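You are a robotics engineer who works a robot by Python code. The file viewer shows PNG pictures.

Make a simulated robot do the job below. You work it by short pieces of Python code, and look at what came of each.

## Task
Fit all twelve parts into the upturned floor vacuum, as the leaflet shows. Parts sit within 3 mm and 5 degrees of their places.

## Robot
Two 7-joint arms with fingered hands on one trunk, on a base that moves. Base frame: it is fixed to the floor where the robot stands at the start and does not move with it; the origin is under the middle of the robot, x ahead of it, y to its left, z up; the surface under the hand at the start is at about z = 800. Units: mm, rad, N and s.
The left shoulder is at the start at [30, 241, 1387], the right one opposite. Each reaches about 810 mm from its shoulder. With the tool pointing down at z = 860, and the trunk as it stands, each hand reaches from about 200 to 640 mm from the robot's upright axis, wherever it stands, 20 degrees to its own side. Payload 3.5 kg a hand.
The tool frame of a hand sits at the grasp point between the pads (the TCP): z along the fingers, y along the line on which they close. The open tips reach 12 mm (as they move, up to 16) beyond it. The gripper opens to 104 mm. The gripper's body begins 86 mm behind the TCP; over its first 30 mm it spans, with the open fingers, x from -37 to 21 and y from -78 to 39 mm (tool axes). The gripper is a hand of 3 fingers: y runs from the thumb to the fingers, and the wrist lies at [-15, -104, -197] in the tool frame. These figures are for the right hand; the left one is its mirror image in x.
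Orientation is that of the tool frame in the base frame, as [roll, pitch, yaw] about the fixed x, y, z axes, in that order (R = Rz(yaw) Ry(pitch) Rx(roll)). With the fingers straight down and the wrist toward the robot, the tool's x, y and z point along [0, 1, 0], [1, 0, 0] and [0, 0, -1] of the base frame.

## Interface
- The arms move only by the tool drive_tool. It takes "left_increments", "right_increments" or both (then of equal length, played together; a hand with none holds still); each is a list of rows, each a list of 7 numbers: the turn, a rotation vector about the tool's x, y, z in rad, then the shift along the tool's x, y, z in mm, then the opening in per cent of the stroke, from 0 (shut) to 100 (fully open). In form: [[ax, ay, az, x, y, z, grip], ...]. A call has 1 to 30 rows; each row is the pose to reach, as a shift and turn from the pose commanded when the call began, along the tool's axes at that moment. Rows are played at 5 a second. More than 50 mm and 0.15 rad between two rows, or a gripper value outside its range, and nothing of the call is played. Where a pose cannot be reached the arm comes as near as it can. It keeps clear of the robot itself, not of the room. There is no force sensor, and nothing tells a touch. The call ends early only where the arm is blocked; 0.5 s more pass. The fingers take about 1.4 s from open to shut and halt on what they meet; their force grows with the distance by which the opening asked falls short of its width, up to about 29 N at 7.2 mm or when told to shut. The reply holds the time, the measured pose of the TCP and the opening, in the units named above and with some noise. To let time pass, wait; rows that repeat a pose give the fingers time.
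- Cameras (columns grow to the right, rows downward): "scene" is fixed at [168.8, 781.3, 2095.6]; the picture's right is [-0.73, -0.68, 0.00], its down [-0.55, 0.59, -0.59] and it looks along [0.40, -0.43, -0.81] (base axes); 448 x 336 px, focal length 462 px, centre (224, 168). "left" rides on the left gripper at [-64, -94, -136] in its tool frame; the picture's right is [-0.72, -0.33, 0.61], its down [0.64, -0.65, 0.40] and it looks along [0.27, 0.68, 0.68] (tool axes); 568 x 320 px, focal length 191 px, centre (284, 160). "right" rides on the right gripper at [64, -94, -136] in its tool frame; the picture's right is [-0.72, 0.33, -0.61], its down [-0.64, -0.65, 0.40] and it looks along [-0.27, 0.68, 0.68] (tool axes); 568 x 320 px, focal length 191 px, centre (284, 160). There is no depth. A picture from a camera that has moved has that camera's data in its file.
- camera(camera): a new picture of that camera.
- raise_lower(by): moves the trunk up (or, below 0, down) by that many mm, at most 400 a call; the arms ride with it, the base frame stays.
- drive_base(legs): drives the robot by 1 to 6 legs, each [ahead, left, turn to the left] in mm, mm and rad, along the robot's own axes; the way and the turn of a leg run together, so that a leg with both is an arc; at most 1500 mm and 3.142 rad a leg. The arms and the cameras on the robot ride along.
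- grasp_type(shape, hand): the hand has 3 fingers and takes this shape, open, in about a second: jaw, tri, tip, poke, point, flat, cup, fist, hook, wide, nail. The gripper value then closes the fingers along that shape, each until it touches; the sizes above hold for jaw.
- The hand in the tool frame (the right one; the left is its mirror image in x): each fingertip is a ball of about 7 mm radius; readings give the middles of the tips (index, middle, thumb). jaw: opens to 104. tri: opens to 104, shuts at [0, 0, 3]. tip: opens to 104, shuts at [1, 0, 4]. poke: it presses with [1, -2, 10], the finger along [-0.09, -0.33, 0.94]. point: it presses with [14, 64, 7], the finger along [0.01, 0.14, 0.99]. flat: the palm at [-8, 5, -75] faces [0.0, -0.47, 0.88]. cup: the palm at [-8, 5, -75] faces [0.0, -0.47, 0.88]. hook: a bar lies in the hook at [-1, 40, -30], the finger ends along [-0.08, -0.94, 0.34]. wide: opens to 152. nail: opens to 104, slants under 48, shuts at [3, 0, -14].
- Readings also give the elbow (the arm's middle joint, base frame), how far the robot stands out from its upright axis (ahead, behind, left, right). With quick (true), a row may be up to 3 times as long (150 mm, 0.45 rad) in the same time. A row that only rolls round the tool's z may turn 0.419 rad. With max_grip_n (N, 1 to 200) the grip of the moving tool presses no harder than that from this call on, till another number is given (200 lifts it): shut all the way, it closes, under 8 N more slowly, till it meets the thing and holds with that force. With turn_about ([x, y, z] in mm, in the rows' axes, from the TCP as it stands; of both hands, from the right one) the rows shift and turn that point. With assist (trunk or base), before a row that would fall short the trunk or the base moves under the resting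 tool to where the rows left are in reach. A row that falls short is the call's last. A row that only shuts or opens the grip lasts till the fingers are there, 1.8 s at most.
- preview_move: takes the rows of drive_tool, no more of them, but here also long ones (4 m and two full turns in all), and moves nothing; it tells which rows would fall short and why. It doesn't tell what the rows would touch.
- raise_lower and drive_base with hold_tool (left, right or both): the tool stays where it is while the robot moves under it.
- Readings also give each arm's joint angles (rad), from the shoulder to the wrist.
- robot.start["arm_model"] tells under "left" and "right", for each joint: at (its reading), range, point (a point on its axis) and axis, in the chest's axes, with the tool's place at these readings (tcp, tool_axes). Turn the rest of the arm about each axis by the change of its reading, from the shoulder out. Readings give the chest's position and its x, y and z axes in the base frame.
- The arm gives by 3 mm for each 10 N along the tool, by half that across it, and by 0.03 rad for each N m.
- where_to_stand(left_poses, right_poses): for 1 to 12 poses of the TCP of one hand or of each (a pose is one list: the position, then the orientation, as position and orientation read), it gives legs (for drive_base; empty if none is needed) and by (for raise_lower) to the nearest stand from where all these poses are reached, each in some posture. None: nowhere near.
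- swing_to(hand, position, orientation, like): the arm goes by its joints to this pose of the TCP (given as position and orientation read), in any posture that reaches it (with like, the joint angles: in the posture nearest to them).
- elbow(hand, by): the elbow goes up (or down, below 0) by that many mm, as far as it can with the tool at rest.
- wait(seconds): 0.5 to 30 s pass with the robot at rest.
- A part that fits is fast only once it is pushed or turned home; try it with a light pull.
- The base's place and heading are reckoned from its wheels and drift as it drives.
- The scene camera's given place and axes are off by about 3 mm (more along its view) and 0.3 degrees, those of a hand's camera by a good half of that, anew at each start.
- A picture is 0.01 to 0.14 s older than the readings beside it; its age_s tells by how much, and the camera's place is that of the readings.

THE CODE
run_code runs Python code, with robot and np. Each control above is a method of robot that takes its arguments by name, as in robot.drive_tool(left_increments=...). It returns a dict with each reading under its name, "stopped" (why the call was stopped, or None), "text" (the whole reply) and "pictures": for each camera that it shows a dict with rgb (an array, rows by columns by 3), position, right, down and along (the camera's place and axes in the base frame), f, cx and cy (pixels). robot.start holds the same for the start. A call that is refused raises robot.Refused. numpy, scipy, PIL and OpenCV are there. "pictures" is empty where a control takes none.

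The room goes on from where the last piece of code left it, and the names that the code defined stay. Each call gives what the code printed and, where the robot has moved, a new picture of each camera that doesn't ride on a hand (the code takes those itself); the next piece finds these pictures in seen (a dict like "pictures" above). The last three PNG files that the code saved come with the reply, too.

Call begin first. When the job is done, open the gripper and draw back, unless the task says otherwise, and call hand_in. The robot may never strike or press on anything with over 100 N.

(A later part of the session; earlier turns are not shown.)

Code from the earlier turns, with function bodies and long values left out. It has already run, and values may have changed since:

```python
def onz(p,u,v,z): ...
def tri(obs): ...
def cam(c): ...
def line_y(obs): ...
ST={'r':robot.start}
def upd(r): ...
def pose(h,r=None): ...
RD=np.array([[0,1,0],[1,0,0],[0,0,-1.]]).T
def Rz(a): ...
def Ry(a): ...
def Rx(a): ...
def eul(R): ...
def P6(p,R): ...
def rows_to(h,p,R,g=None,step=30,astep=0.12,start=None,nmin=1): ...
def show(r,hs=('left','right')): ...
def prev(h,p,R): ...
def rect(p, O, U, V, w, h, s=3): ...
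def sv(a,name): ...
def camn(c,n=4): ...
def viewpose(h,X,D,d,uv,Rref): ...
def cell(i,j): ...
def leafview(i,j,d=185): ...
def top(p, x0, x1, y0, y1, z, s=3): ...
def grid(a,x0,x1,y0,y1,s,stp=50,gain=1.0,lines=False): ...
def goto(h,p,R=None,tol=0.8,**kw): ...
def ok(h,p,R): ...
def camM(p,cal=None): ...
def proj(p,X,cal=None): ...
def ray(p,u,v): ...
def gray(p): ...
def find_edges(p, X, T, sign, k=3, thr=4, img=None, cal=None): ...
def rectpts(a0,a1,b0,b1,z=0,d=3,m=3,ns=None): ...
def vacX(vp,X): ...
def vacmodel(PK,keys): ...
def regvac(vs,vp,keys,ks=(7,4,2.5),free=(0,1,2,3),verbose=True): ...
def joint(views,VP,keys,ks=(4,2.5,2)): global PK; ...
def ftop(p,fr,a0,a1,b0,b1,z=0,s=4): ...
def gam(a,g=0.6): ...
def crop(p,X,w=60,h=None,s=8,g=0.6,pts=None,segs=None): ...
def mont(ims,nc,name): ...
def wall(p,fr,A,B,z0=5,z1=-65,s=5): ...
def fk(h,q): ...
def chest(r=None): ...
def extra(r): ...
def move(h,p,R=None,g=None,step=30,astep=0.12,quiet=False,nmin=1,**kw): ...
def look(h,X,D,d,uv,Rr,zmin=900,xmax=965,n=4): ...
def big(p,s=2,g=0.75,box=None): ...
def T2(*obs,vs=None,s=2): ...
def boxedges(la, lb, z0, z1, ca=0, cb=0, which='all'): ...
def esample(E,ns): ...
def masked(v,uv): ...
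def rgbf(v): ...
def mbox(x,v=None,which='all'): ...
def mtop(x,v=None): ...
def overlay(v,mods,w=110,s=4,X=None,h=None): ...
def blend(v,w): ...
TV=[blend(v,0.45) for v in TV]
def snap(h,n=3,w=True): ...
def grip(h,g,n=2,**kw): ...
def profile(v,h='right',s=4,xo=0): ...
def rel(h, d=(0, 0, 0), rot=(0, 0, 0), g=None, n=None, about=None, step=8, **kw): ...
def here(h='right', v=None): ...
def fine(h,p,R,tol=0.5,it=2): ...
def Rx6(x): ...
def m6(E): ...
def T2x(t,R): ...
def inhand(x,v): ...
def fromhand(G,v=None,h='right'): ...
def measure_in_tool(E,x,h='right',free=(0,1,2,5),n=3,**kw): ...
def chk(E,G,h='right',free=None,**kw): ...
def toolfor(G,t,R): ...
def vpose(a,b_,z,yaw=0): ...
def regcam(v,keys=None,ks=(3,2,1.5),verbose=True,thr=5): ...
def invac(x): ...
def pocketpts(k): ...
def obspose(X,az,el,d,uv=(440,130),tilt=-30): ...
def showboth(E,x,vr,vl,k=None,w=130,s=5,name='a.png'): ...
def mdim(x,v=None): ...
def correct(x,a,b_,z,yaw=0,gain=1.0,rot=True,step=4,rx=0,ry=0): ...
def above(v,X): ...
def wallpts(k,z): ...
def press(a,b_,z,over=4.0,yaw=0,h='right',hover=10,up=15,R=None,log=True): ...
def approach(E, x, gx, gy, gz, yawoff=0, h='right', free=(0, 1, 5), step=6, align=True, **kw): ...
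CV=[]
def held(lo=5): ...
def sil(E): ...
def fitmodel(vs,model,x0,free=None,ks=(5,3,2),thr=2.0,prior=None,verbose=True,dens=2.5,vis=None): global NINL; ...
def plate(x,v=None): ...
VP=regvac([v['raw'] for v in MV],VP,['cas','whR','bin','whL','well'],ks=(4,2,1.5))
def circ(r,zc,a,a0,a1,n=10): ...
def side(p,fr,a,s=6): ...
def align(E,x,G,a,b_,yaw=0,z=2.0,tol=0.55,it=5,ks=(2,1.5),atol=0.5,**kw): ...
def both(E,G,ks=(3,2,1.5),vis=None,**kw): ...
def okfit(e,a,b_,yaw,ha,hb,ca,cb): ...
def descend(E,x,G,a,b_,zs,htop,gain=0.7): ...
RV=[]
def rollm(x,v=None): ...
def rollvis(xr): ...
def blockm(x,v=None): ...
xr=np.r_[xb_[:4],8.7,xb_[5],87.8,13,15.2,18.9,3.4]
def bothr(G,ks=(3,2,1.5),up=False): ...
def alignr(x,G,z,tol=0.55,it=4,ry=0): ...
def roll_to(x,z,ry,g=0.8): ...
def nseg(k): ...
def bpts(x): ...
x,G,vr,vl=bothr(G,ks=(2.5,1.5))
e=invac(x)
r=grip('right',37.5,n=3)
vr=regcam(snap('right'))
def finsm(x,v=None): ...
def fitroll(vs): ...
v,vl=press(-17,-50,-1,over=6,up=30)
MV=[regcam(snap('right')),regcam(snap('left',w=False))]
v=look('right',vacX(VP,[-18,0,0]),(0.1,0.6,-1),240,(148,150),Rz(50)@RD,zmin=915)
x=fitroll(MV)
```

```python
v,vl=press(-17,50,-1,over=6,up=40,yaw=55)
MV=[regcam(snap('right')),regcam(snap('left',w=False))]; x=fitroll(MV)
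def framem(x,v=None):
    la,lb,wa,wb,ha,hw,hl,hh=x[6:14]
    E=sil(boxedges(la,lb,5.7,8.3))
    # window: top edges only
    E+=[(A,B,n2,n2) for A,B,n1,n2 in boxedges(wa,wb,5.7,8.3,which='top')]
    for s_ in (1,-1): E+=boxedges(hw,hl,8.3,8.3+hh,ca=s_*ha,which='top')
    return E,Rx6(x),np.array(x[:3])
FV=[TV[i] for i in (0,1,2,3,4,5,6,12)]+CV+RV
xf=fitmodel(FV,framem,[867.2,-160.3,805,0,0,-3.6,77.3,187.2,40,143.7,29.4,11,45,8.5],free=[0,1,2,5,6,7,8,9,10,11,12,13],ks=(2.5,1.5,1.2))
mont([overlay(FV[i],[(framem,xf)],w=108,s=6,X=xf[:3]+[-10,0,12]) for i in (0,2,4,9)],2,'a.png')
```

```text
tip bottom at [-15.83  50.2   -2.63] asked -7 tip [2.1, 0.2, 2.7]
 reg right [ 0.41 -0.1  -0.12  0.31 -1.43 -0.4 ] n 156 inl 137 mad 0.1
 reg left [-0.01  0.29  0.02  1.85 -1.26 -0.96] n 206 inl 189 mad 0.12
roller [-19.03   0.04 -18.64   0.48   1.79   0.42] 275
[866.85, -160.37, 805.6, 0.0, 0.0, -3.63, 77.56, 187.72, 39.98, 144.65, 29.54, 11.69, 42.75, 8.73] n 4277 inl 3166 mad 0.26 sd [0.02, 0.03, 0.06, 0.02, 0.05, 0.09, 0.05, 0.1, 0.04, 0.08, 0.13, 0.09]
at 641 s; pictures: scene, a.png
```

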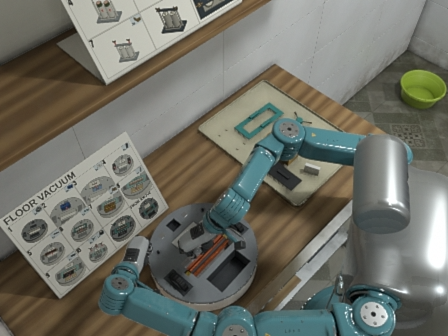

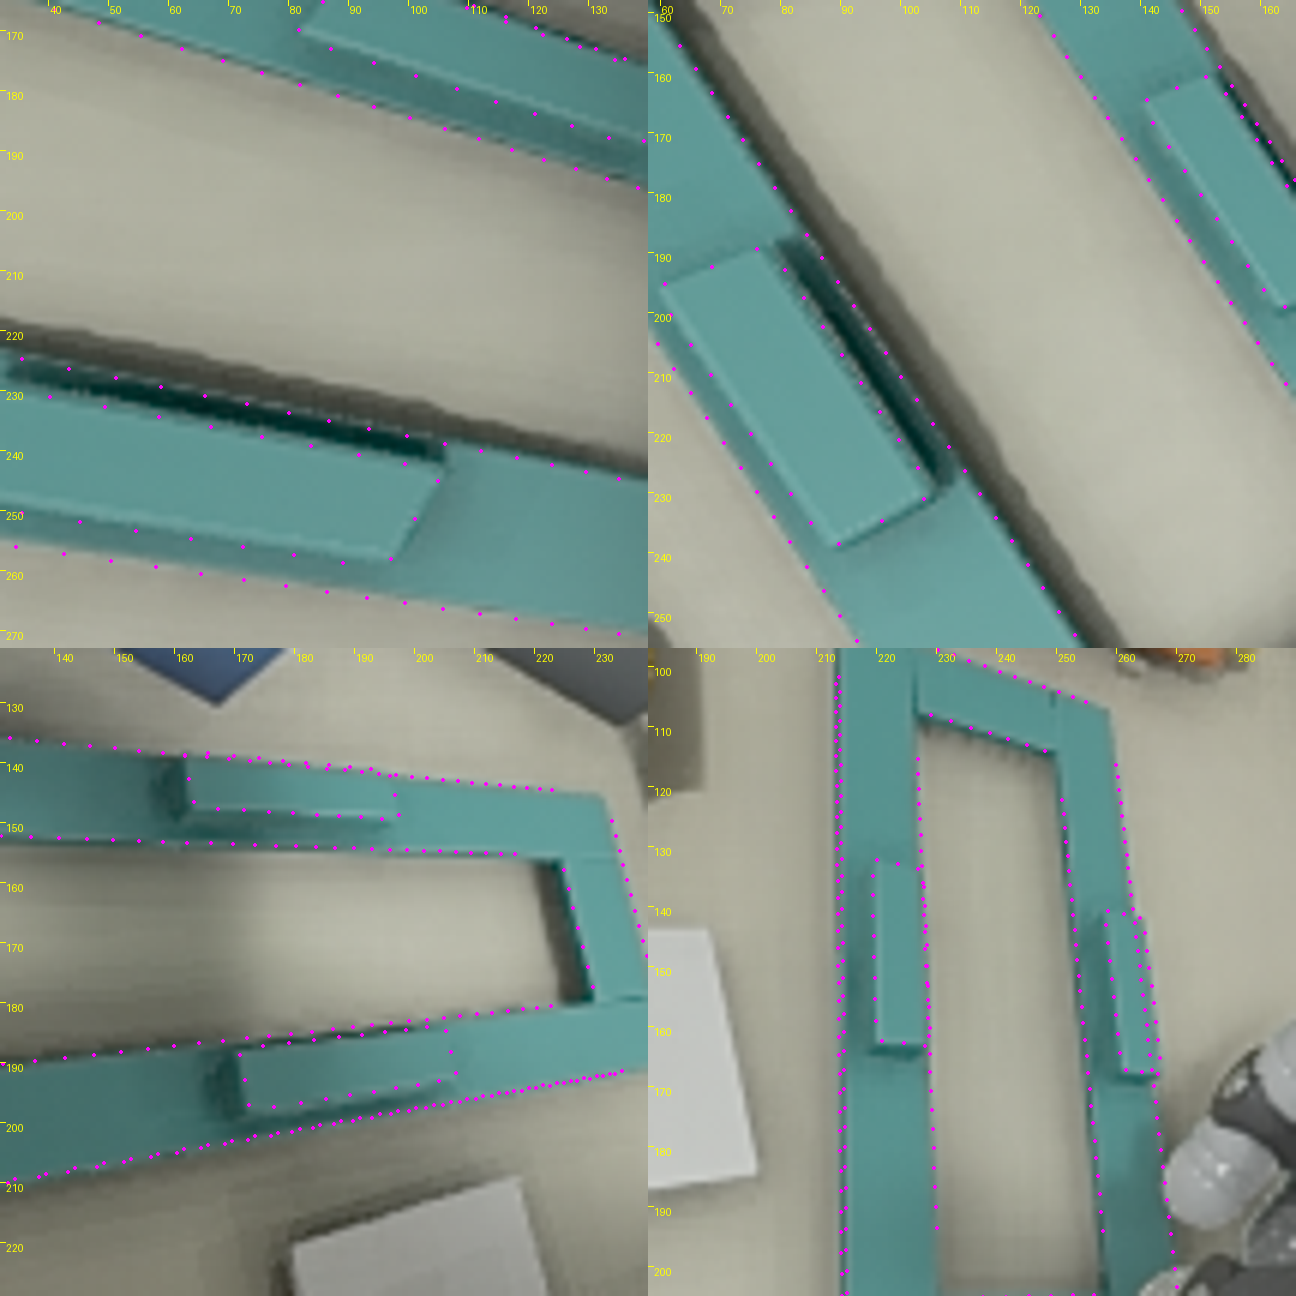

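```python
rel('right',(20,-60,30),step=20)
upd(robot.grasp_type(shape='jaw',hand='right')); r=grip('right',64); print(r['right_opening'],r['right_fingertips']); r=grip('right',75); print(r['right_opening'],r['right_fingertips'])
Ef=framem(xf)[0]; x=xf[:6].copy()
Rf=Rz(x[5])@RD
move('right',(800,50,960),Rz(10)@RD,quiet=True)
move('right',x[:3]+Rf@[1.5,0,-100],Rf,quiet=True); goto('right',x[:3]+Rf@[1.5,0,-45],Rf,quiet=False)
x,G,v=measure_in_tool(Ef,x,free=(0,1,5)); print(G[0])
x_,G_,v=measure_in_tool(Ef,x,free=(0,1,2,5)); print(G_[0])
mont([big(v,2)],1,'a.png')
```

```text
66.6 [[5.8, 40.0, 4.0], [-10.9, 40.5, 4.0], [0.0, -40.7, 3.1]]
78.1 [[5.6, 46.4, 3.6], [-11.6, 46.3, 4.3], [-0.8, -47.0, 3.7]]
right at [ 866.  -158.6  850.7] err [-0.95  0.27  0.1 ] ang [0.  0.  0.2] open 78.1 elb [557.4, -356.9, 1051.8] q [1.8, 1.44, -1.55, 1.84, 1.02, -1.18, 1.03]
[866.57, -159.98, 805.6, 0.0, 0.0, -3.44] n 294 inl 195 mad 0.34 sd [0.08, 0.09, 0.1]
[-2.06 -0.16 44.56]
[866.86, -160.05, 804.94, 0.0, 0.0, -3.44] n 294 inl 194 mad 0.26 sd [0.11, 0.08, 0.17, 0.1]
[-2.12  0.13 45.12]
at 653 s; pictures: scene, a.png
```

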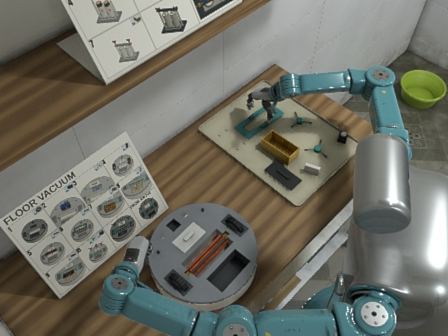

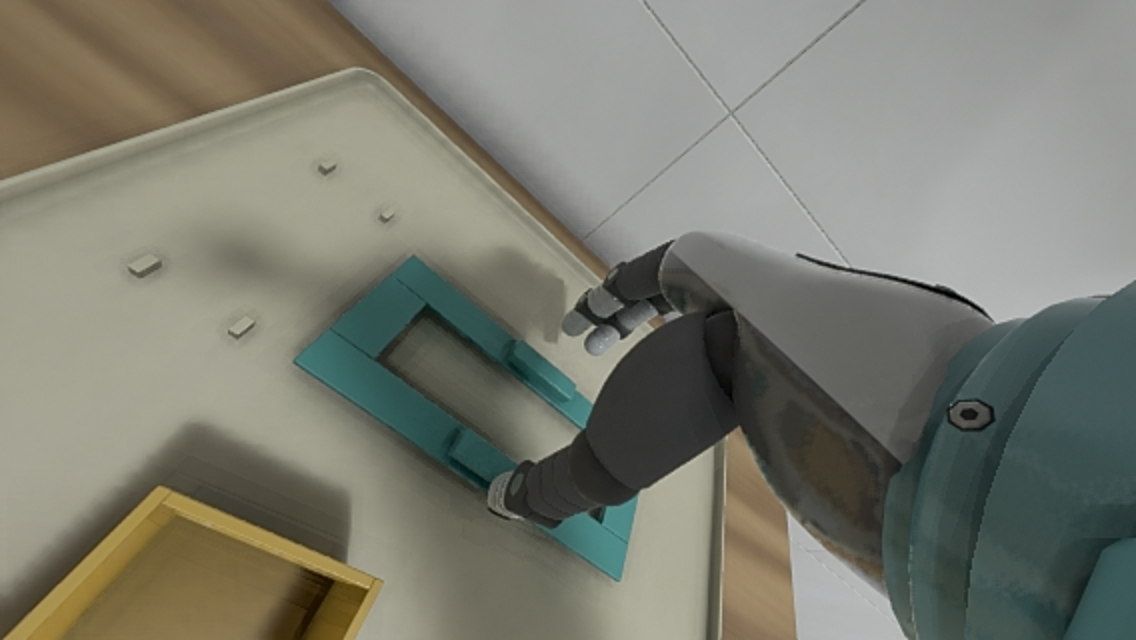

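```python
x[2]=805.3
x=approach(Ef,x,-1.5,-0.3,26)
r=grip('right',70)
x=approach(Ef,x,-1.5,-0.3,16.3,step=3)
x,G,v0=measure_in_tool(Ef,x,free=(0,1,5)); print(G[0],ST['r']['right_opening'],ST['r']['right_fingertips'])
r=grip('right',63); print(r['right_opening'],r['right_fingertips'])
x,G,v1=measure_in_tool(Ef,x,free=(0,1,5)); print(G[0])
rel('right',(0,0,8),step=3)
for i in range(4):
    G2,x2,v2=chk(Ef,G); print(x2,NINL); upd(robot.wait(seconds=2.5))
mont([overlay(q,[(m6(Ef),fromhand(G,q))],w=216,s=3) for q in (v1,v2)],2,'a.png')
```

```text
was [-2.13 -0.05 44.75] x [ 866.67 -160.    805.3     0.      0.     -3.46]
 was [-1.26  0.27 27.43] x [ 866.38 -161.18  805.3     0.      0.     -3.38]
[866.51, -160.73, 805.3, 0.0, 0.0, -3.26] n 278 inl 180 mad 0.25 sd [0.06, 0.07, 0.08]
[-1.15  0.24 16.76] 70.8 [[6.1, 42.7, 4.2], [-10.7, 44.4, 3.8], [0.2, -44.6, 2.2]]
67.0 [[5.9, 39.5, 3.9], [-10.9, 42.0, 3.2], [-0.2, -41.3, 3.1]]
[867.44, -160.85, 805.3, 0.0, 0.0, -3.17] n 288 inl 175 mad 0.35 sd [0.07, 0.07, 0.08]
[-1.14  0.6  17.31]
in hand [-0.91  0.5  18.03] d [ 0.23 -0.1   0.73] rot [0.12 1.19 0.53] 66.9 [[5.9, 39.5, 3.9], [-10.8, 41.4, 3.6], [-0.2, -41.3, 3.1]]
[ 867.   -161.52  812.91    1.19    0.19   -3.71] 175
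in hand [-0.91  0.52 18.03] d [ 0.22 -0.08  0.73] rot [0.1  1.19 0.5 ] 66.9 [[5.9, 39.5, 3.9], [-10.8, 41.4, 3.6], [-0.2, -41.3, 3.1]]
[ 867.01 -161.42  812.75    1.2     0.17   -3.68] 180
in hand [-0.98  0.35 17.98] d [ 0.16 -0.25  0.67] rot [0.07 1.24 0.36] 67.2 [[5.9, 39.5, 3.9], [-10.8, 41.4, 3.6], [-0.2, -41.3, 3.1]]
[ 866.85 -161.47  812.81    1.24    0.13   -3.53] 178
in hand [-1.01  0.25 17.85] d [ 0.13 -0.35  0.55] rot [0.2  1.35 0.3 ] 67.2 [[5.9, 39.5, 3.9], [-10.8, 41.4, 3.6], [-0.2, -41.3, 3.1]]
[ 866.74 -161.49  812.93    1.36    0.26   -3.47] 174
at 672 s; pictures: scene, a.png
```

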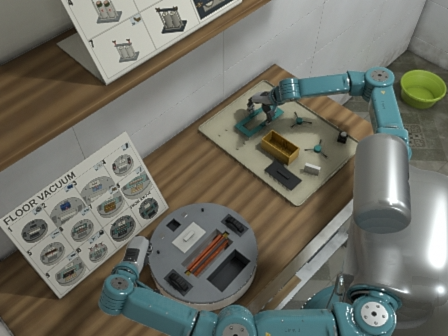

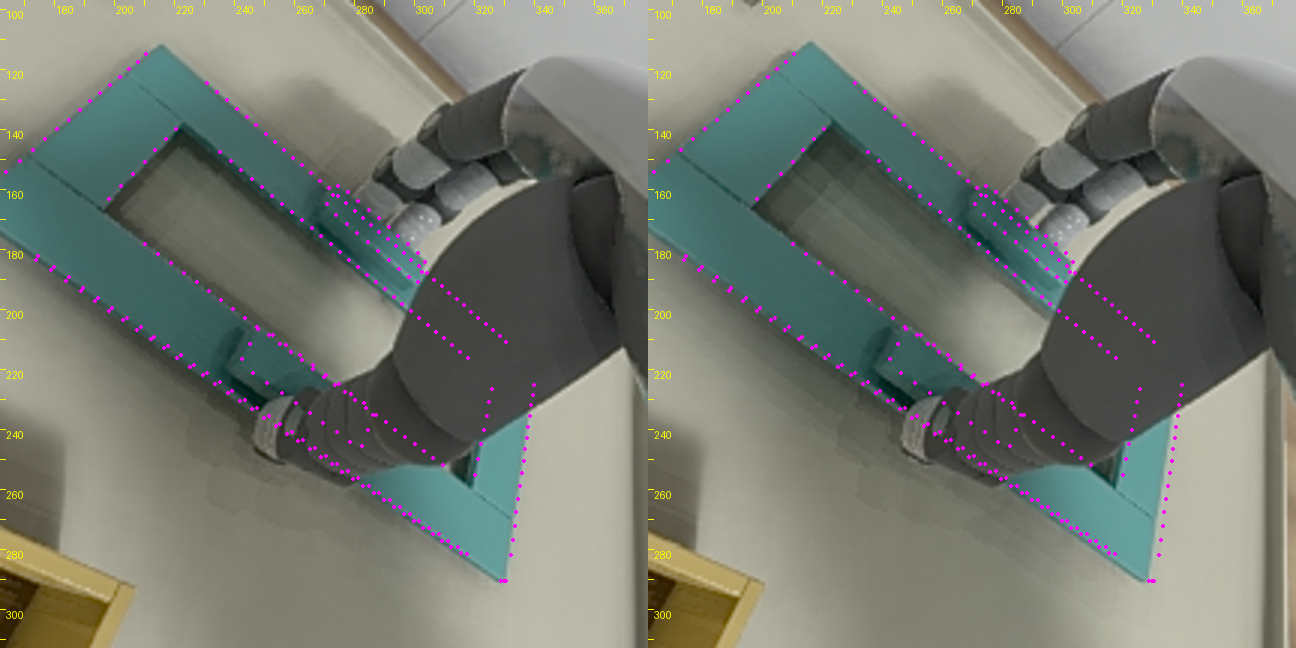

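```python
G=G2
rel('right',(0,0,105),step=12); held(60)
p,R=toolfor(G,np.array([760,130,920.]),Rz(0)); move('right',p,R,step=22,astep=0.08,quiet=True); held(60)
vl=snap('left'); regvac([vl],VP,['cas','whL','well','bin'],ks=(5,3,2),free=(0,1,3))
p,R=toolfor(G,*vpose(-17.8,0,40)); print(prev('right',p,R)[:200]); move('right',p,R,step=22,astep=0.08); held(60)
VKEYS=['cas','whL','whR','bin']
x,G,vr,vl=both(Ef,G,ks=(3,2,1.5))
correct(x,-17.8,0,12); x,G,vr,vl=both(Ef,G,ks=(3,2,1.5))
showboth(Ef,x,vr,vl,w=216,s=3)
```

```text
opening 67.2 [5.9, 39.5, 3.9] [-0.2, -41.3, 3.1]
opening 67.1 [5.9, 39.5, 3.9] [-0.2, -41.3, 3.1]
vac [626.39, 377.95, 872.94, 2.04] n 190 mad 0.13
every row is in reach
right fingertips at the last pose, as now bent (base frame): [[647.0, 383.0, 926.0], [649.0, 366.0, 927.0], [567.0, 374.0, 927.0]]
right at [608.8 378.2 928.5] err [ 0.38 -0.38 -2.27] ang [-0.3  0.1  0.2] open 67.1 elb [569.5, 93.8, 1114.4] q [2.06, -0.26, -1.58, 1.2, 1.16, -1.78, 1.79]
opening 67.1 [5.9, 39.5, 3.9] [-0.2, -41.3, 3.1]
in vac [-16.22   0.4   39.35  -0.23   0.11   0.22] inl 413 reg 144 147 in hand [-0.71  0.32 17.67] open 67.1
in vac [-20.13  -2.38  13.21  -0.35   0.09   0.13] inl 382 reg 162 120 in hand [-0.57  0.21 17.43] open 67.1
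at 684 s; pictures: scene, a.png
```

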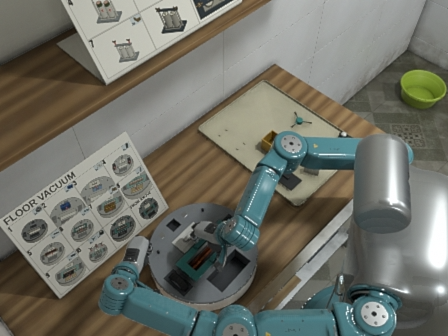

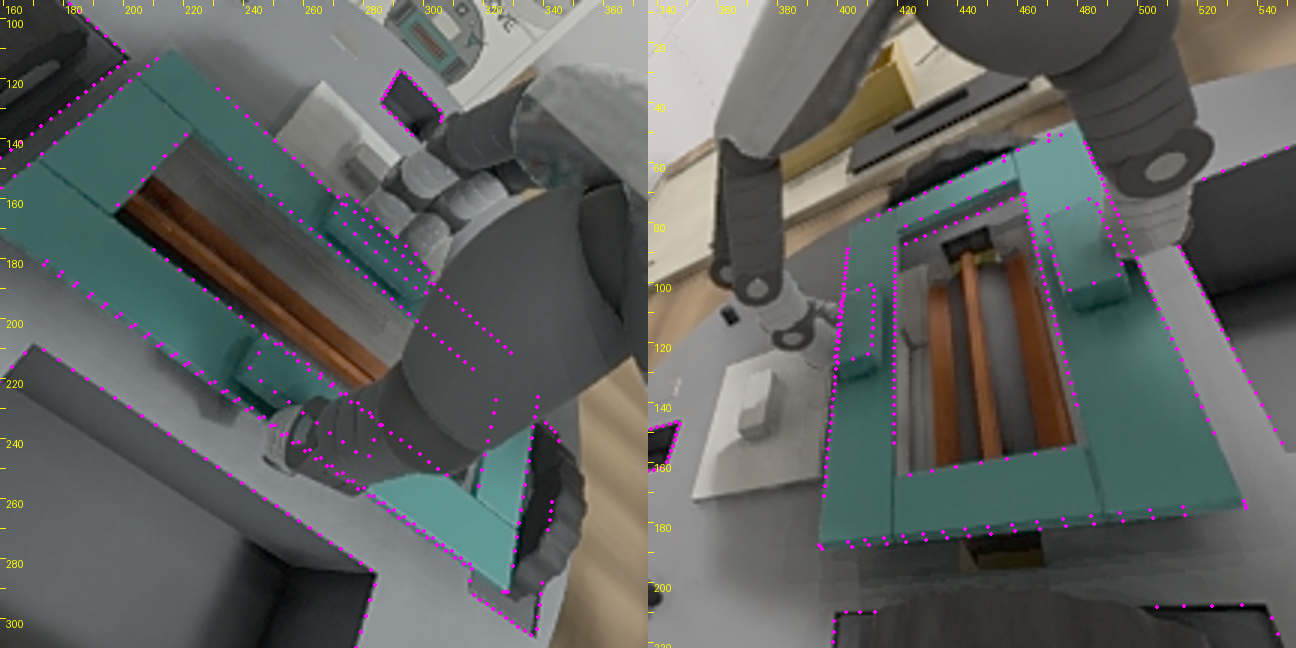

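```python
x,G,vr,vl=align(Ef,x,G,-17.8,0,0,z=2.6,tol=0.5,it=4,atol=0.4)
e=invac(x)
if okfit(e,-17.8,0,0,33,75,0.9,0.9):
    rel('right',(0,0,-6.0-e[2]),step=1.5)
    x,G,vr,vl=both(Ef,G,ks=(3,2,1.5))
showboth(Ef,x,vr,vl,w=216,s=3)
```

```text
in vac [-17.65  -0.65   6.01   0.1   -0.15   0.3 ] inl 408 reg 156 112 in hand [-0.63  0.41 17.49] open 67.1
in vac [-16.79   0.14   2.83   0.25  -0.33  -0.39] inl 423 reg 154 113 in hand [-0.52  0.46 17.55] open 66.9
in vac [-17.98   0.71   1.79   0.51   0.23  -0.52] inl 392 reg 168 112 in hand [-0.49  0.28 17.31] open 66.9
in vac [-18.55   0.01   2.71   0.44   0.2   -0.08] inl 372 reg 155 113 in hand [-0.5   0.36 17.46] open 66.9
in vac [-17.74  -0.97   3.71   0.17  -0.2   -0.05] inl 407 reg 156 113 in hand [-0.51  0.33 17.35] open 66.9
at 690 s; pictures: scene, a.png
```

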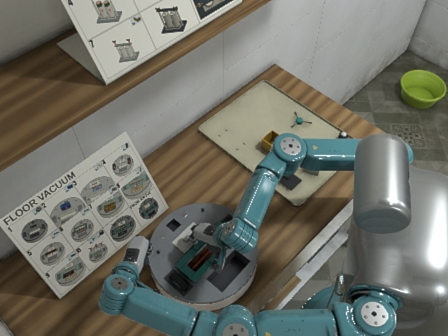

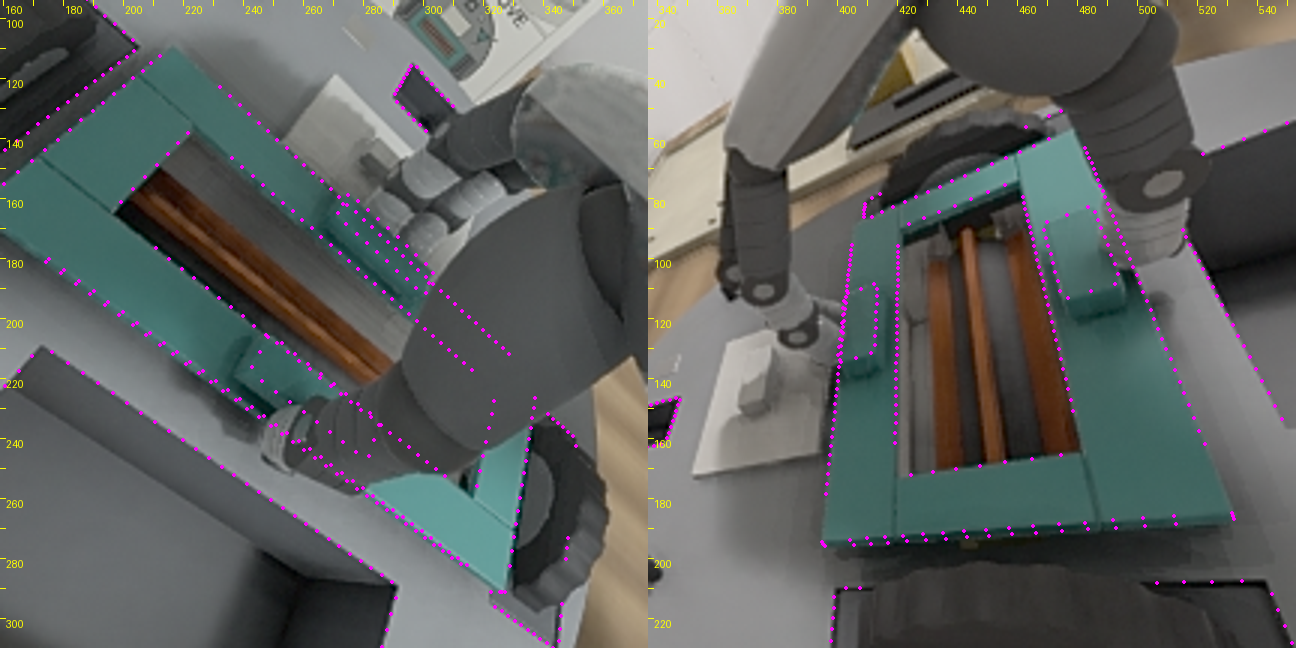

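```python
for i in range(4):
    correct(x,-17.8,0,1.8,gain=0.6,rot=abs(invac(x)[5])>0.3); x,G,vr,vl=both(Ef,G,ks=(2,1.5)); e=invac(x)
    if okfit(e,-17.8,0,0,33,75,0.8,0.7): break
rel('right',(0,0,-6.0-e[2]),step=1.5)
x,G,vr,vl=both(Ef,G,ks=(3,2,1.5))
showboth(Ef,x,vr,vl,w=216,s=3)
```

```text
in vac [-18.1    0.21   0.82   0.18   0.08  -0.03] inl 367 reg 169 113 in hand [-0.59  0.36 17.36] open 66.9
in vac [-17.56   0.3   -4.37   0.04   0.39   0.19] inl 432 reg 166 137 in hand [-0.9  -0.03 17.18] open 66.8
at 692 s; pictures: scene, a.png
```

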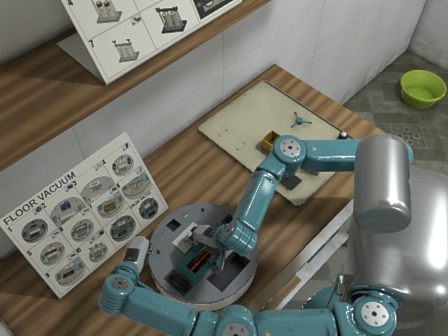

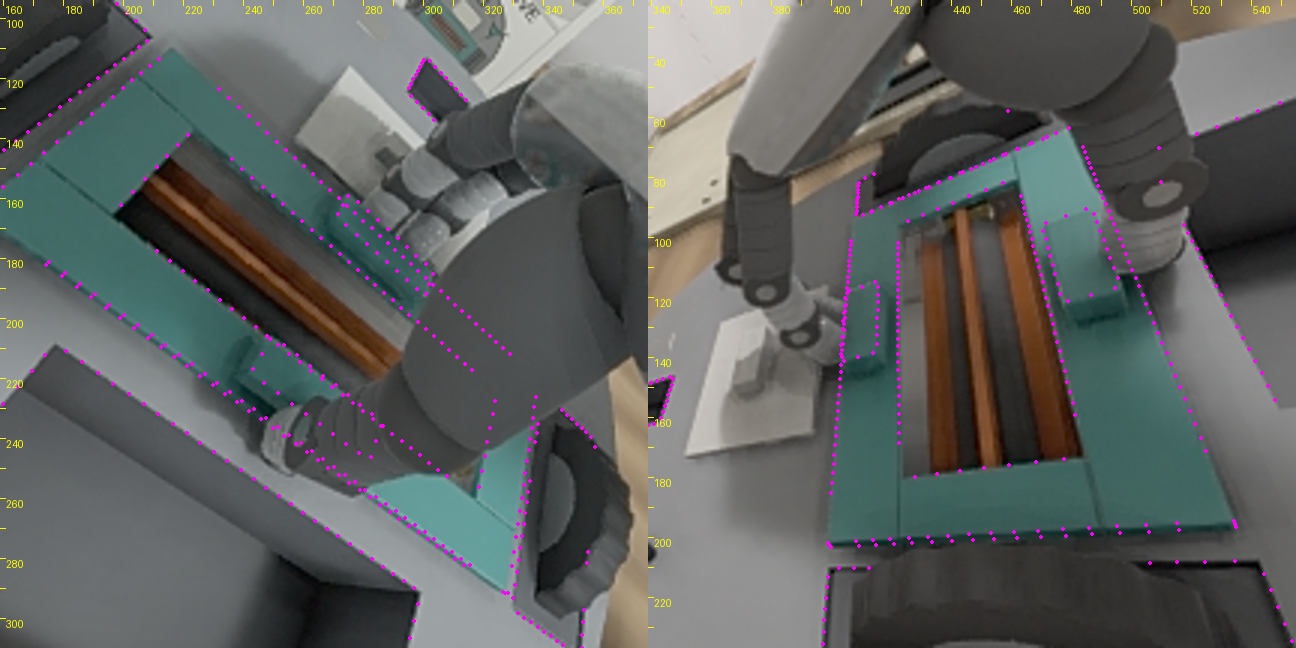

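```python
rel('right',(0,0,-3.5),step=1.5); x,G,vr,vl=both(Ef,G,ks=(2,1.5))
rel('right',(0,0,2.5),step=2); grip('right',75); rel('right',(0,0,55),step=10)
upd(robot.grasp_type(shape='poke',hand='right'))
press(-17,80,3,over=6,up=25,yaw=55); press(-17,-80,3,over=6,up=25,yaw=10)
press(12,0,11.5,over=6,up=15,yaw=30); press(-46,0,11.5,over=6,up=45,yaw=30)
MV=[regcam(snap('right')),regcam(snap('left',w=False))]
v=look('right',vacX(VP,[-18,0,0]),(0.1,0.6,-1),240,(148,150),Rz(50)@RD,zmin=915)
if v: MV.append(regcam(v))
x=fitmodel(MV,m6(Ef),x,ks=(2,1.5)); print(invac(x))
mont([overlay(q,[(m6(Ef),x)],w=216,s=3) for q in MV],2,'a.png')
```

```text
in vac [-17.9   -0.27  -4.31   0.07   0.45   0.27] inl 369 reg 168 134 in hand [-1.46  0.15 16.57] open 66.9
tip bottom at [-21.39  75.16   2.86] asked -3 tip [1.8, 0.0, 3.8]
tip bottom at [-15.64 -79.17   2.93] asked -3 tip [2.0, -0.8, 2.8]
tip bottom at [11.15  0.35 12.53] asked 5.5 tip [2.2, -0.5, 2.5]
tip bottom at [-45.21   0.67  12.04] asked 5.5 tip [2.2, 0.4, 3.6]
 reg right [-0.47 -0.66 -0.37 -0.11 -0.43 -0.51] n 166 inl 160 mad 0.05
 reg left [ 0.22  1.11  0.59 -0.53 -0.75 -0.7 ] n 158 inl 154 mad 0.12
view [698.73 295.69 945.85] [176.  -2. 140.] elb [664.1, -85.1, 1098.6]
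 reg right [ 0.24 -1.11 -0.04  0.26 -0.86 -0.1 ] n 177 inl 167 mad 0.09
[608.5, 377.27, 868.61, -0.03, -0.21, 2.09] n 1084 inl 768 mad 0.26 sd [0.03, 0.07, 0.08, 0.07, 0.13, 0.03]
[-18.09   0.09  -4.33  -0.03  -0.21   0.08]
at 727 s; pictures: scene, a.png
```

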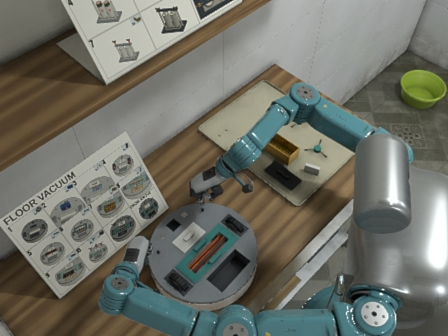

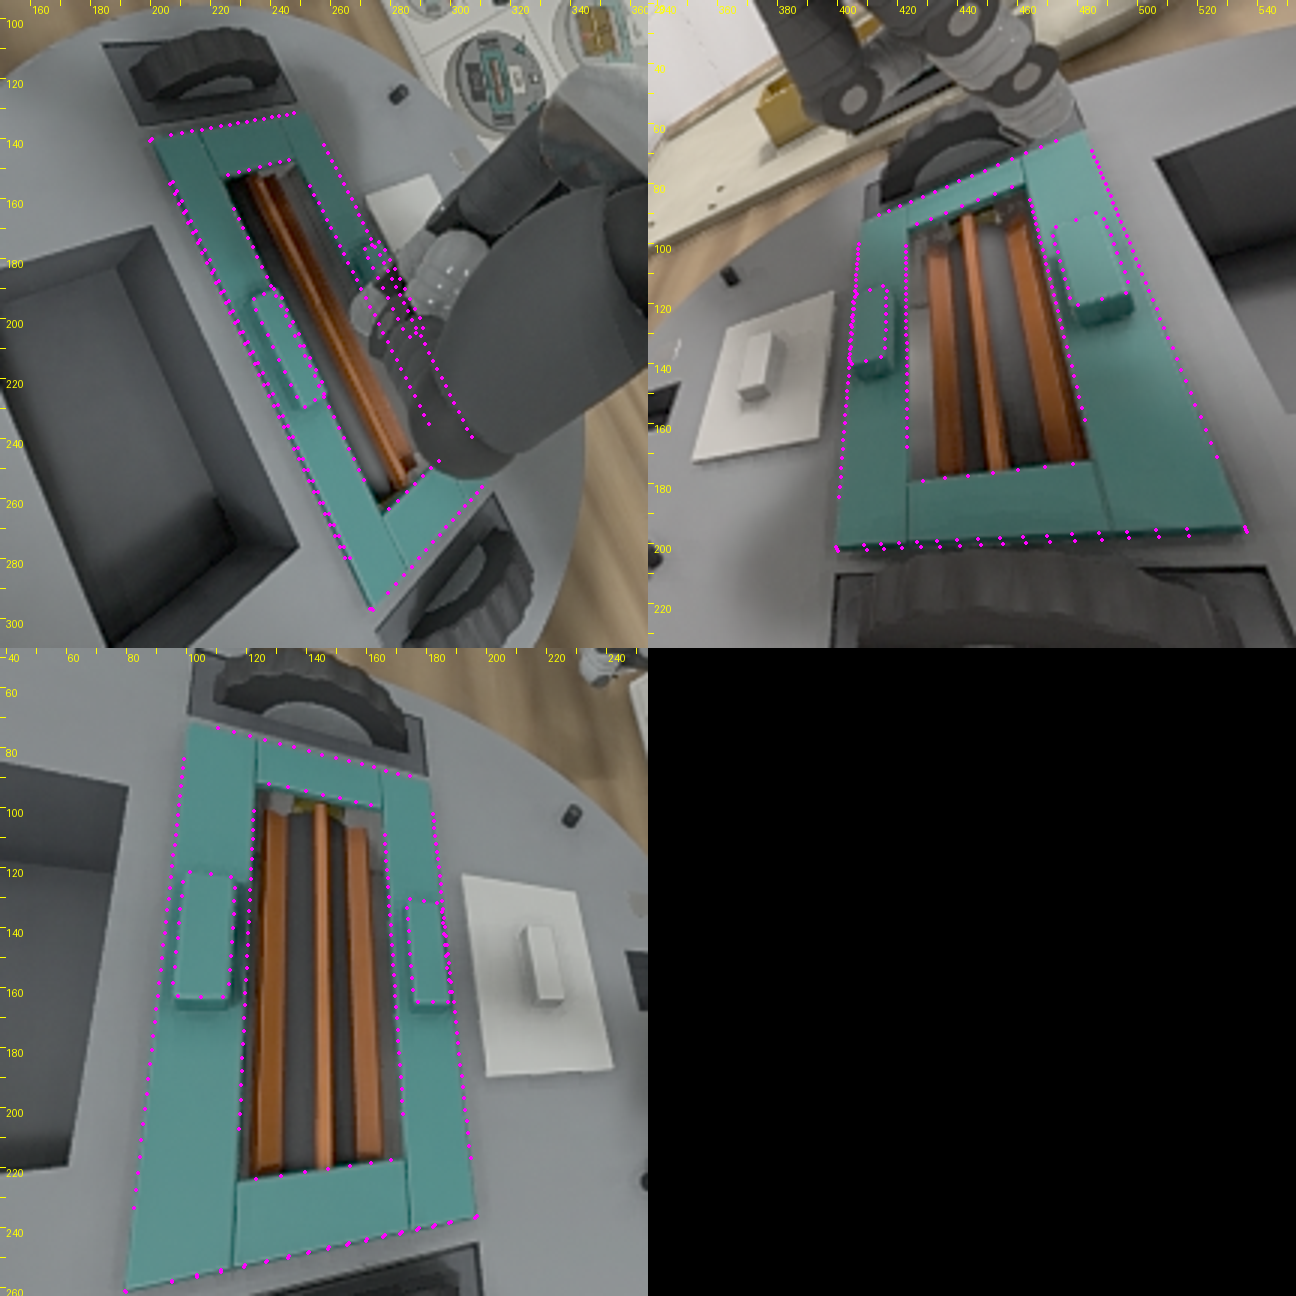

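```python
def binm(x,v=None):
    la,lb,h,t=x[6:10]
    E=sil(boxedges(la,lb,0,h))
    E+=[(A,B,-n1,n2) for A,B,n1,n2 in boxedges(la-2*t,lb-2*t,0,h,which='top')]
    return E,Rx6(x),np.array(x[:3])
xn=fitmodel([TV[i] for i in (6,7,8,9,10,11,12)]+CV+[RV[1]],binm,[721.8,-99.4,804.7,0,0,88.5,57.6,122,48,2.8],free=[0,1,2,5,6,7,8,9],ks=(2,1.5,1.2))
mont([overlay(TV[i],[(binm,xn)],w=160,s=4) for i in (7,8,10,11)],2,'a.png')
for yaw in (0,180,30):
    t,R=vpose(-99,0,12,yaw); print(yaw,prev('right',t,R@RD)[:400])
t,R=vpose(-99,0,12,0); print(robot.where_to_stand(right_poses=[P6(t,R@RD),P6(t+[0,0,60],R@RD)])['text'])
```

```text
[720.93, -98.9, 805.49, 0.0, 0.0, 90.49, 58.72, 122.14, 48.37, 2.84] n 2297 inl 1834 mad 0.22 sd [0.03, 0.02, 0.15, 0.04, 0.06, 0.06, 0.16, 0.03]
0 every row is in reach
right fingertips at the last pose, as now bent (base frame): [[526.0, 379.0, 881.0], [522.0, 367.0, 931.0], [523.0, 382.0, 925.0]]
180 every row is in reach
right fingertips at the last pose, as now bent (base frame): [[526.0, 373.0, 881.0], [530.0, 385.0, 931.0], [529.0, 370.0, 925.0]]
30 every row is in reach
right fingertips at the last pose, as now bent (base frame): [[525.0, 379.0, 881.0], [528.0, 366.0, 931.0], [520.0, 380.0, 925.0]]
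legs: [[0.0, 75.0, 0.0]]
by: 0.0
at 727 s; pictures: scene, a.png
```

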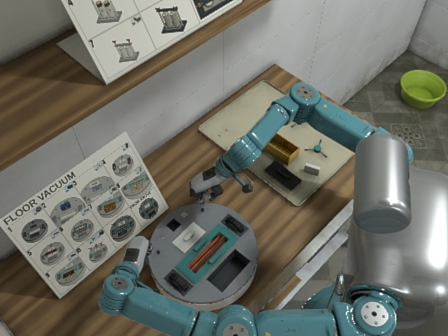

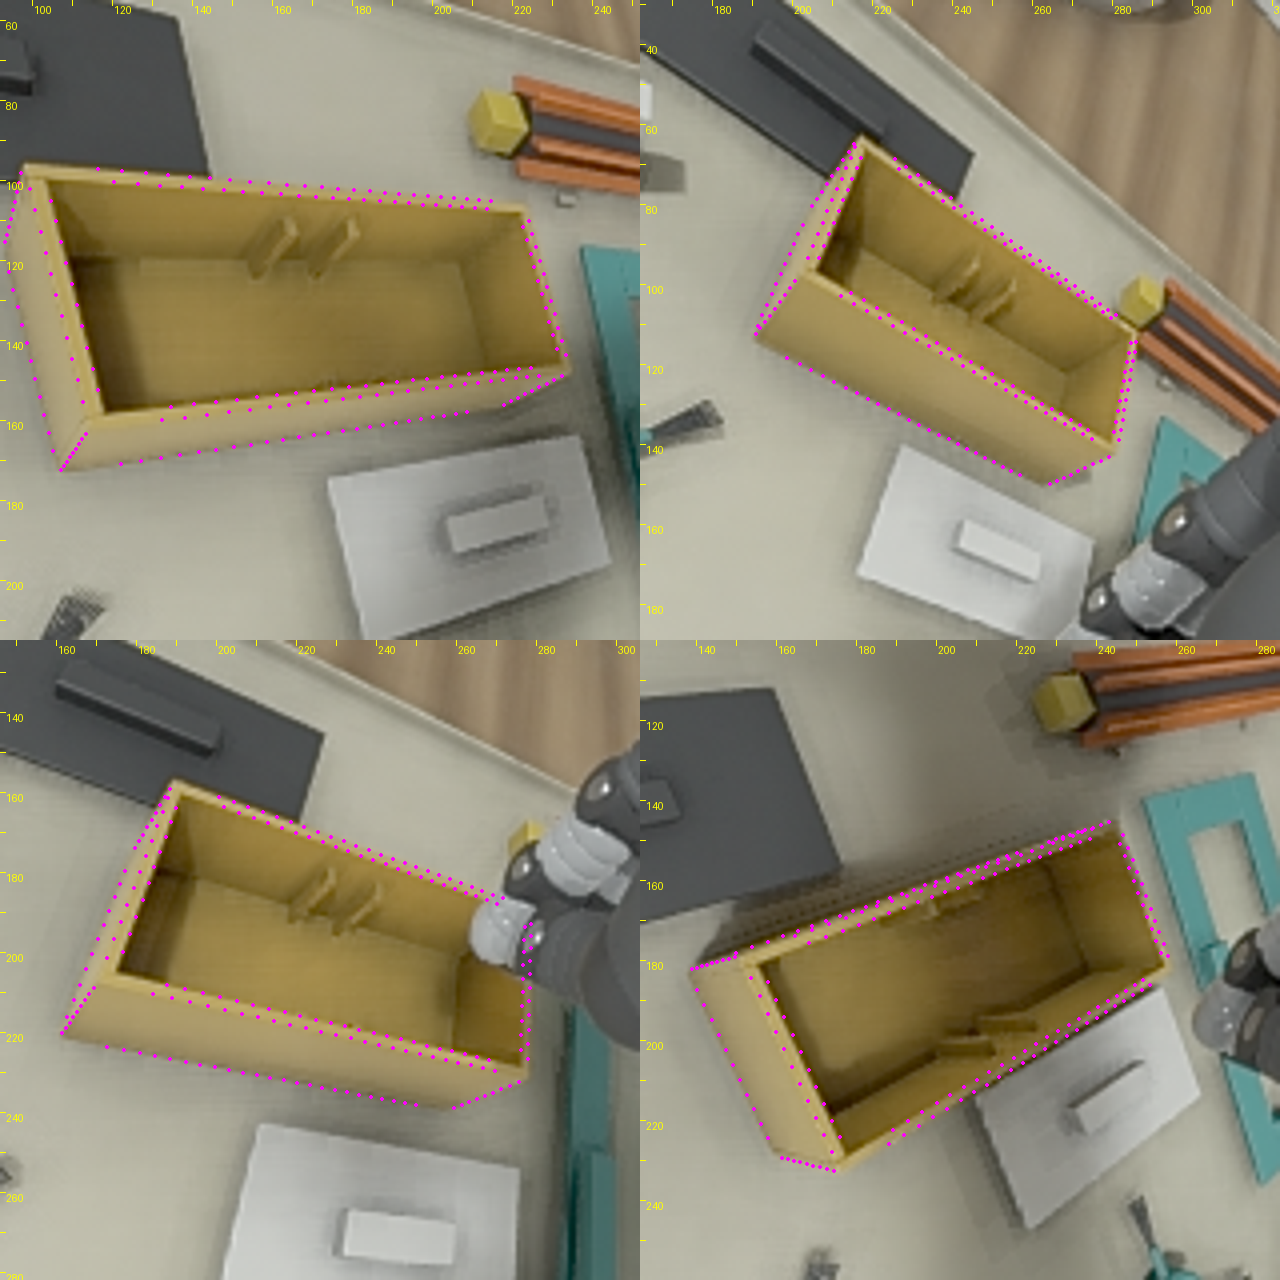

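```python
move('right',(740,100,980),Rz(50)@RD,quiet=True)
upd(robot.grasp_type(shape='jaw',hand='right')); grip('right',0.5)
p,R=obspose(vacX(VP,[-95,5,15]),100,38,250); print(p)
if ok('left',p,R): move('left',p,R)
NV=[]
for X,D,d,uv,Rr in [((720,-100,830),(0.3,0.3,-1),250,(150,140),Rz(40)@RD),((700,-100,830),(-0.1,0.5,-1),250,(150,150),Rz(70)@RD),((720,-100,830),(0.3,-0.4,-1),250,(150,150),Rz(-20)@RD)]:
    v=look('right',X,D,d,uv,Rr,zmin=900)
    if v: NV.append(v)
xn=fitmodel(NV,binm,[721.8,-99.4,805,0,0,88.8,57.8,122,48.4,2.85],free=[0,1,2,5,6,7,8],ks=(2,1.5,1.2))
mont([overlay(v,[(binm,xn)],w=160,s=4) for v in NV],2,'a.png')
```

```text
[628.62 497.36 950.33]
left at [628.9 494.8 949.3] err [ 0.28 -2.56 -1.03] ang [0.1 0.1 0.3] open 0.1 elb [287.7, 578.8, 998.6] q [1.53, 0.73, -0.84, 1.19, 2.05, -1.4, -0.95]
view [ 775.43 -191.68  935.96] [-178.   12.  125.] elb [480.7, -404.0, 1055.7]
view [ 811.98 -144.37  915.26] [-180.   -1.  160.] elb [550.0, -362.6, 1063.3]
view [ 676.99 -158.27  958.58] [179.  25.  59.] elb [561.5, -317.5, 1178.8]
[721.03, -98.85, 805.28, 0.0, 0.0, 90.51, 58.66, 122.68, 48.32, 2.85] n 811 inl 679 mad 0.15 sd [0.07, 0.03, 0.21, 0.05, 0.06, 0.14, 0.22]
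at 748 s; pictures: scene, a.png
```

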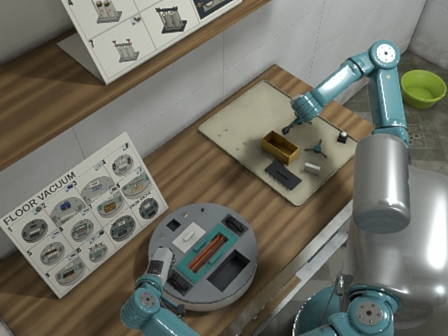

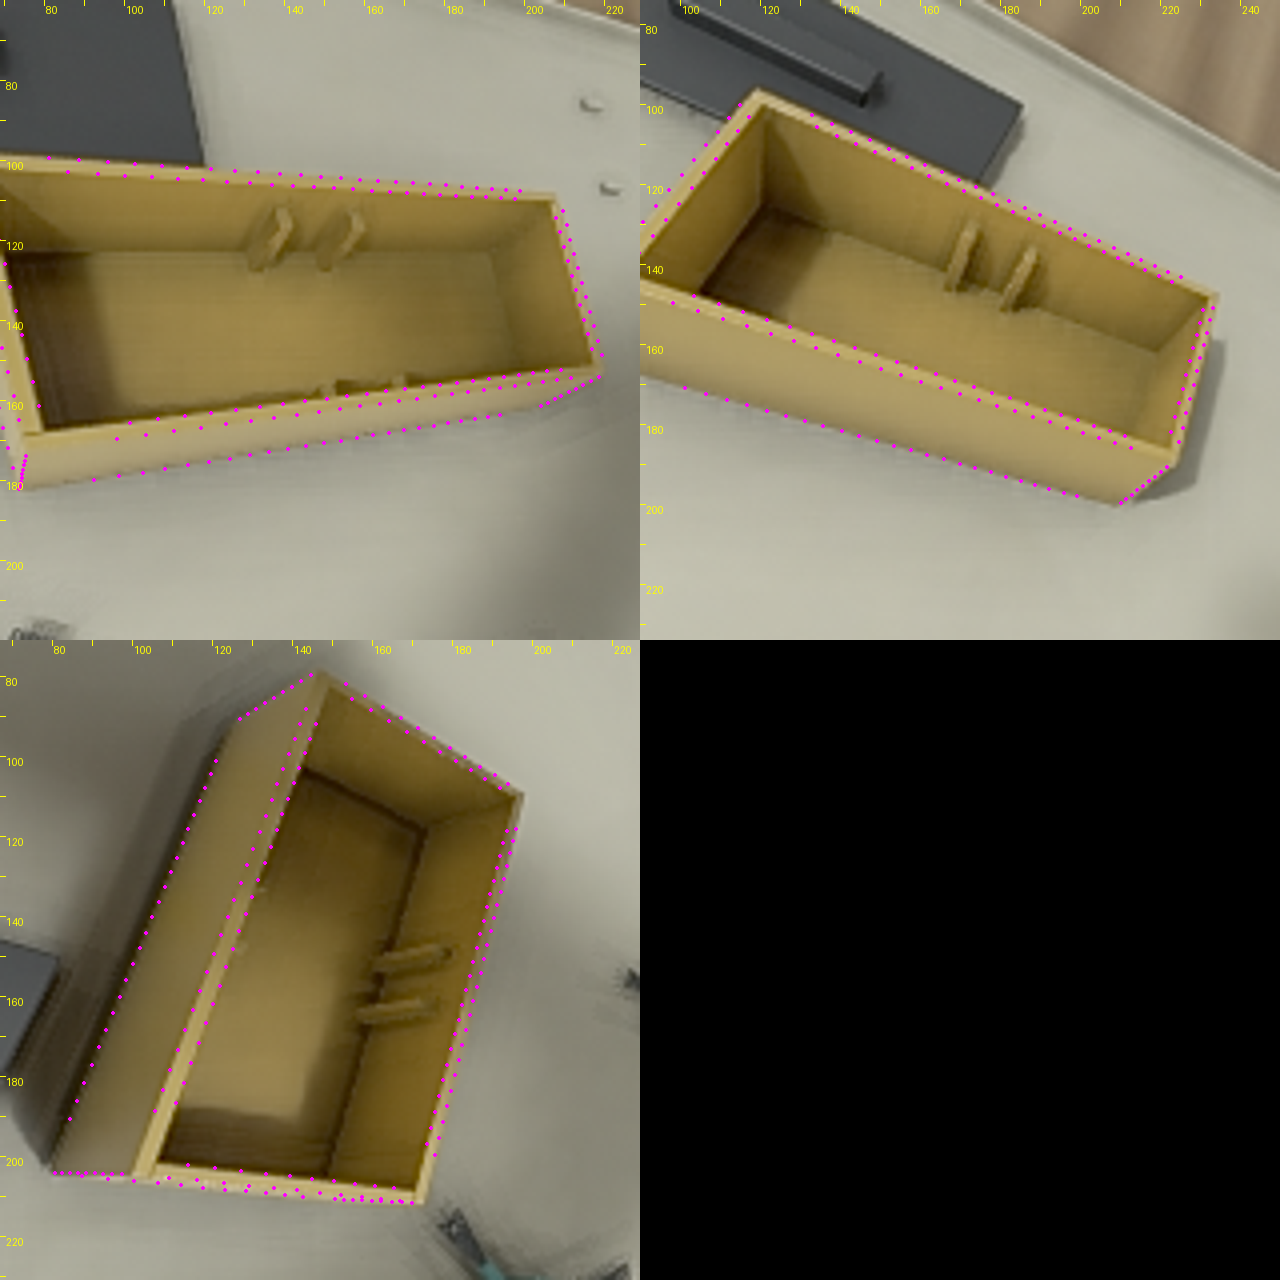

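```python
for o in [((0,139.5,112.5),(1,173,130.5)),((0,158,113.5),(1,187.5,137))]:
    X=T2(*o,vs=NV,s=1); print('   in bin',Rx6(xn).T@(X-xn[:3]))
En=binm(xn)[0]; x=xn[:6].copy(); Rn=Rz(x[5])@RD
grip('right',68)
move('right',x[:3]+Rn@[1.5,0,-125],Rn,quiet=True); goto('right',x[:3]+Rn@[1.5,0,-80],Rn,quiet=False)
x=approach(En,x,-1.5,0,62)
x=approach(En,x,-1.5,0,47,step=4)
x,G,v0=measure_in_tool(En,x,free=(0,1,5)); print(G[0])
r=grip('right',51.5); print(r['right_opening'],r['right_fingertips'])
x,G,v1=measure_in_tool(En,x,free=(0,1,5)); print(G[0])
rel('right',(0,0,8),step=3)
for i in range(3):
    G2,x2,v2=chk(En,G); print(x2,NINL); upd(robot.wait(seconds=2.5))
mont([overlay(q,[(m6(En),fromhand(G,q))],w=216,s=3) for q in (v1,v2)],2,'a.png')
```

```text
[712.82 -72.81 839.83] 0.0
   in bin [26.12  7.97 34.55]
[729.14 -73.29 840.17] 0.1
   in bin [25.49 -8.34 34.89]
right at [720.1 -99.4 885.4] err [ 0.57 -0.53  0.12] ang [-0.1  0.1  0.2] open 70.4 elb [524.8, -382.2, 1057.6] q [2.46, 1.58, -2.09, 1.92, 2.07, -1.21, -0.85]
 was [-0.8   1.05 80.01] x [720.88 -98.73 805.28   0.     0.    90.53]
 was [-1.35  0.52 62.94] x [721.59 -98.11 805.28   0.     0.    90.48]
[721.51, -98.13, 805.28, 0.0, 0.0, 90.52] n 158 inl 121 mad 0.18 sd [0.14, 0.07, 0.12]
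[-0.97 -1.41 46.71]
53.9 [[5.7, 35.0, 3.9], [-11.2, 35.0, 3.5], [0.3, -35.3, 3.0]]
[721.44, -96.4, 805.28, 0.0, 0.0, 90.37] n 166 inl 135 mad 0.15 sd [0.13, 0.06, 0.1]
[-0.84  0.25 46.81]
in hand [-0.67  0.2  46.87] d [ 0.17 -0.05  0.06] rot [-0.14  0.24 -0.07] 54.7 [[6.0, 34.5, 4.1], [-11.2, 35.0, 3.5], [-0.7, -36.2, 4.0]]
[719.88 -96.54 812.58   0.21  -0.14  90.45] 127
in hand [-0.66  0.21 46.86] d [ 0.17 -0.04  0.05] rot [-0.16  0.23 -0.06] 54.7 [[6.0, 34.5, 4.1], [-11.2, 35.0, 3.5], [0.4, -34.5, 2.9]]
[719.87 -96.54 812.58   0.21  -0.16  90.43] 126
in hand [-1.3   0.29 46.74] d [-0.46  0.04 -0.07] rot [-0.37 -1.02  0.18] 54.8 [[6.0, 34.5, 4.1], [-10.7, 34.7, 3.6], [0.8, -34.6, 3.1]]
[720.5  -96.45 812.71  -1.04  -0.38  90.2 ] 135
at 772 s; pictures: scene, a.png
```

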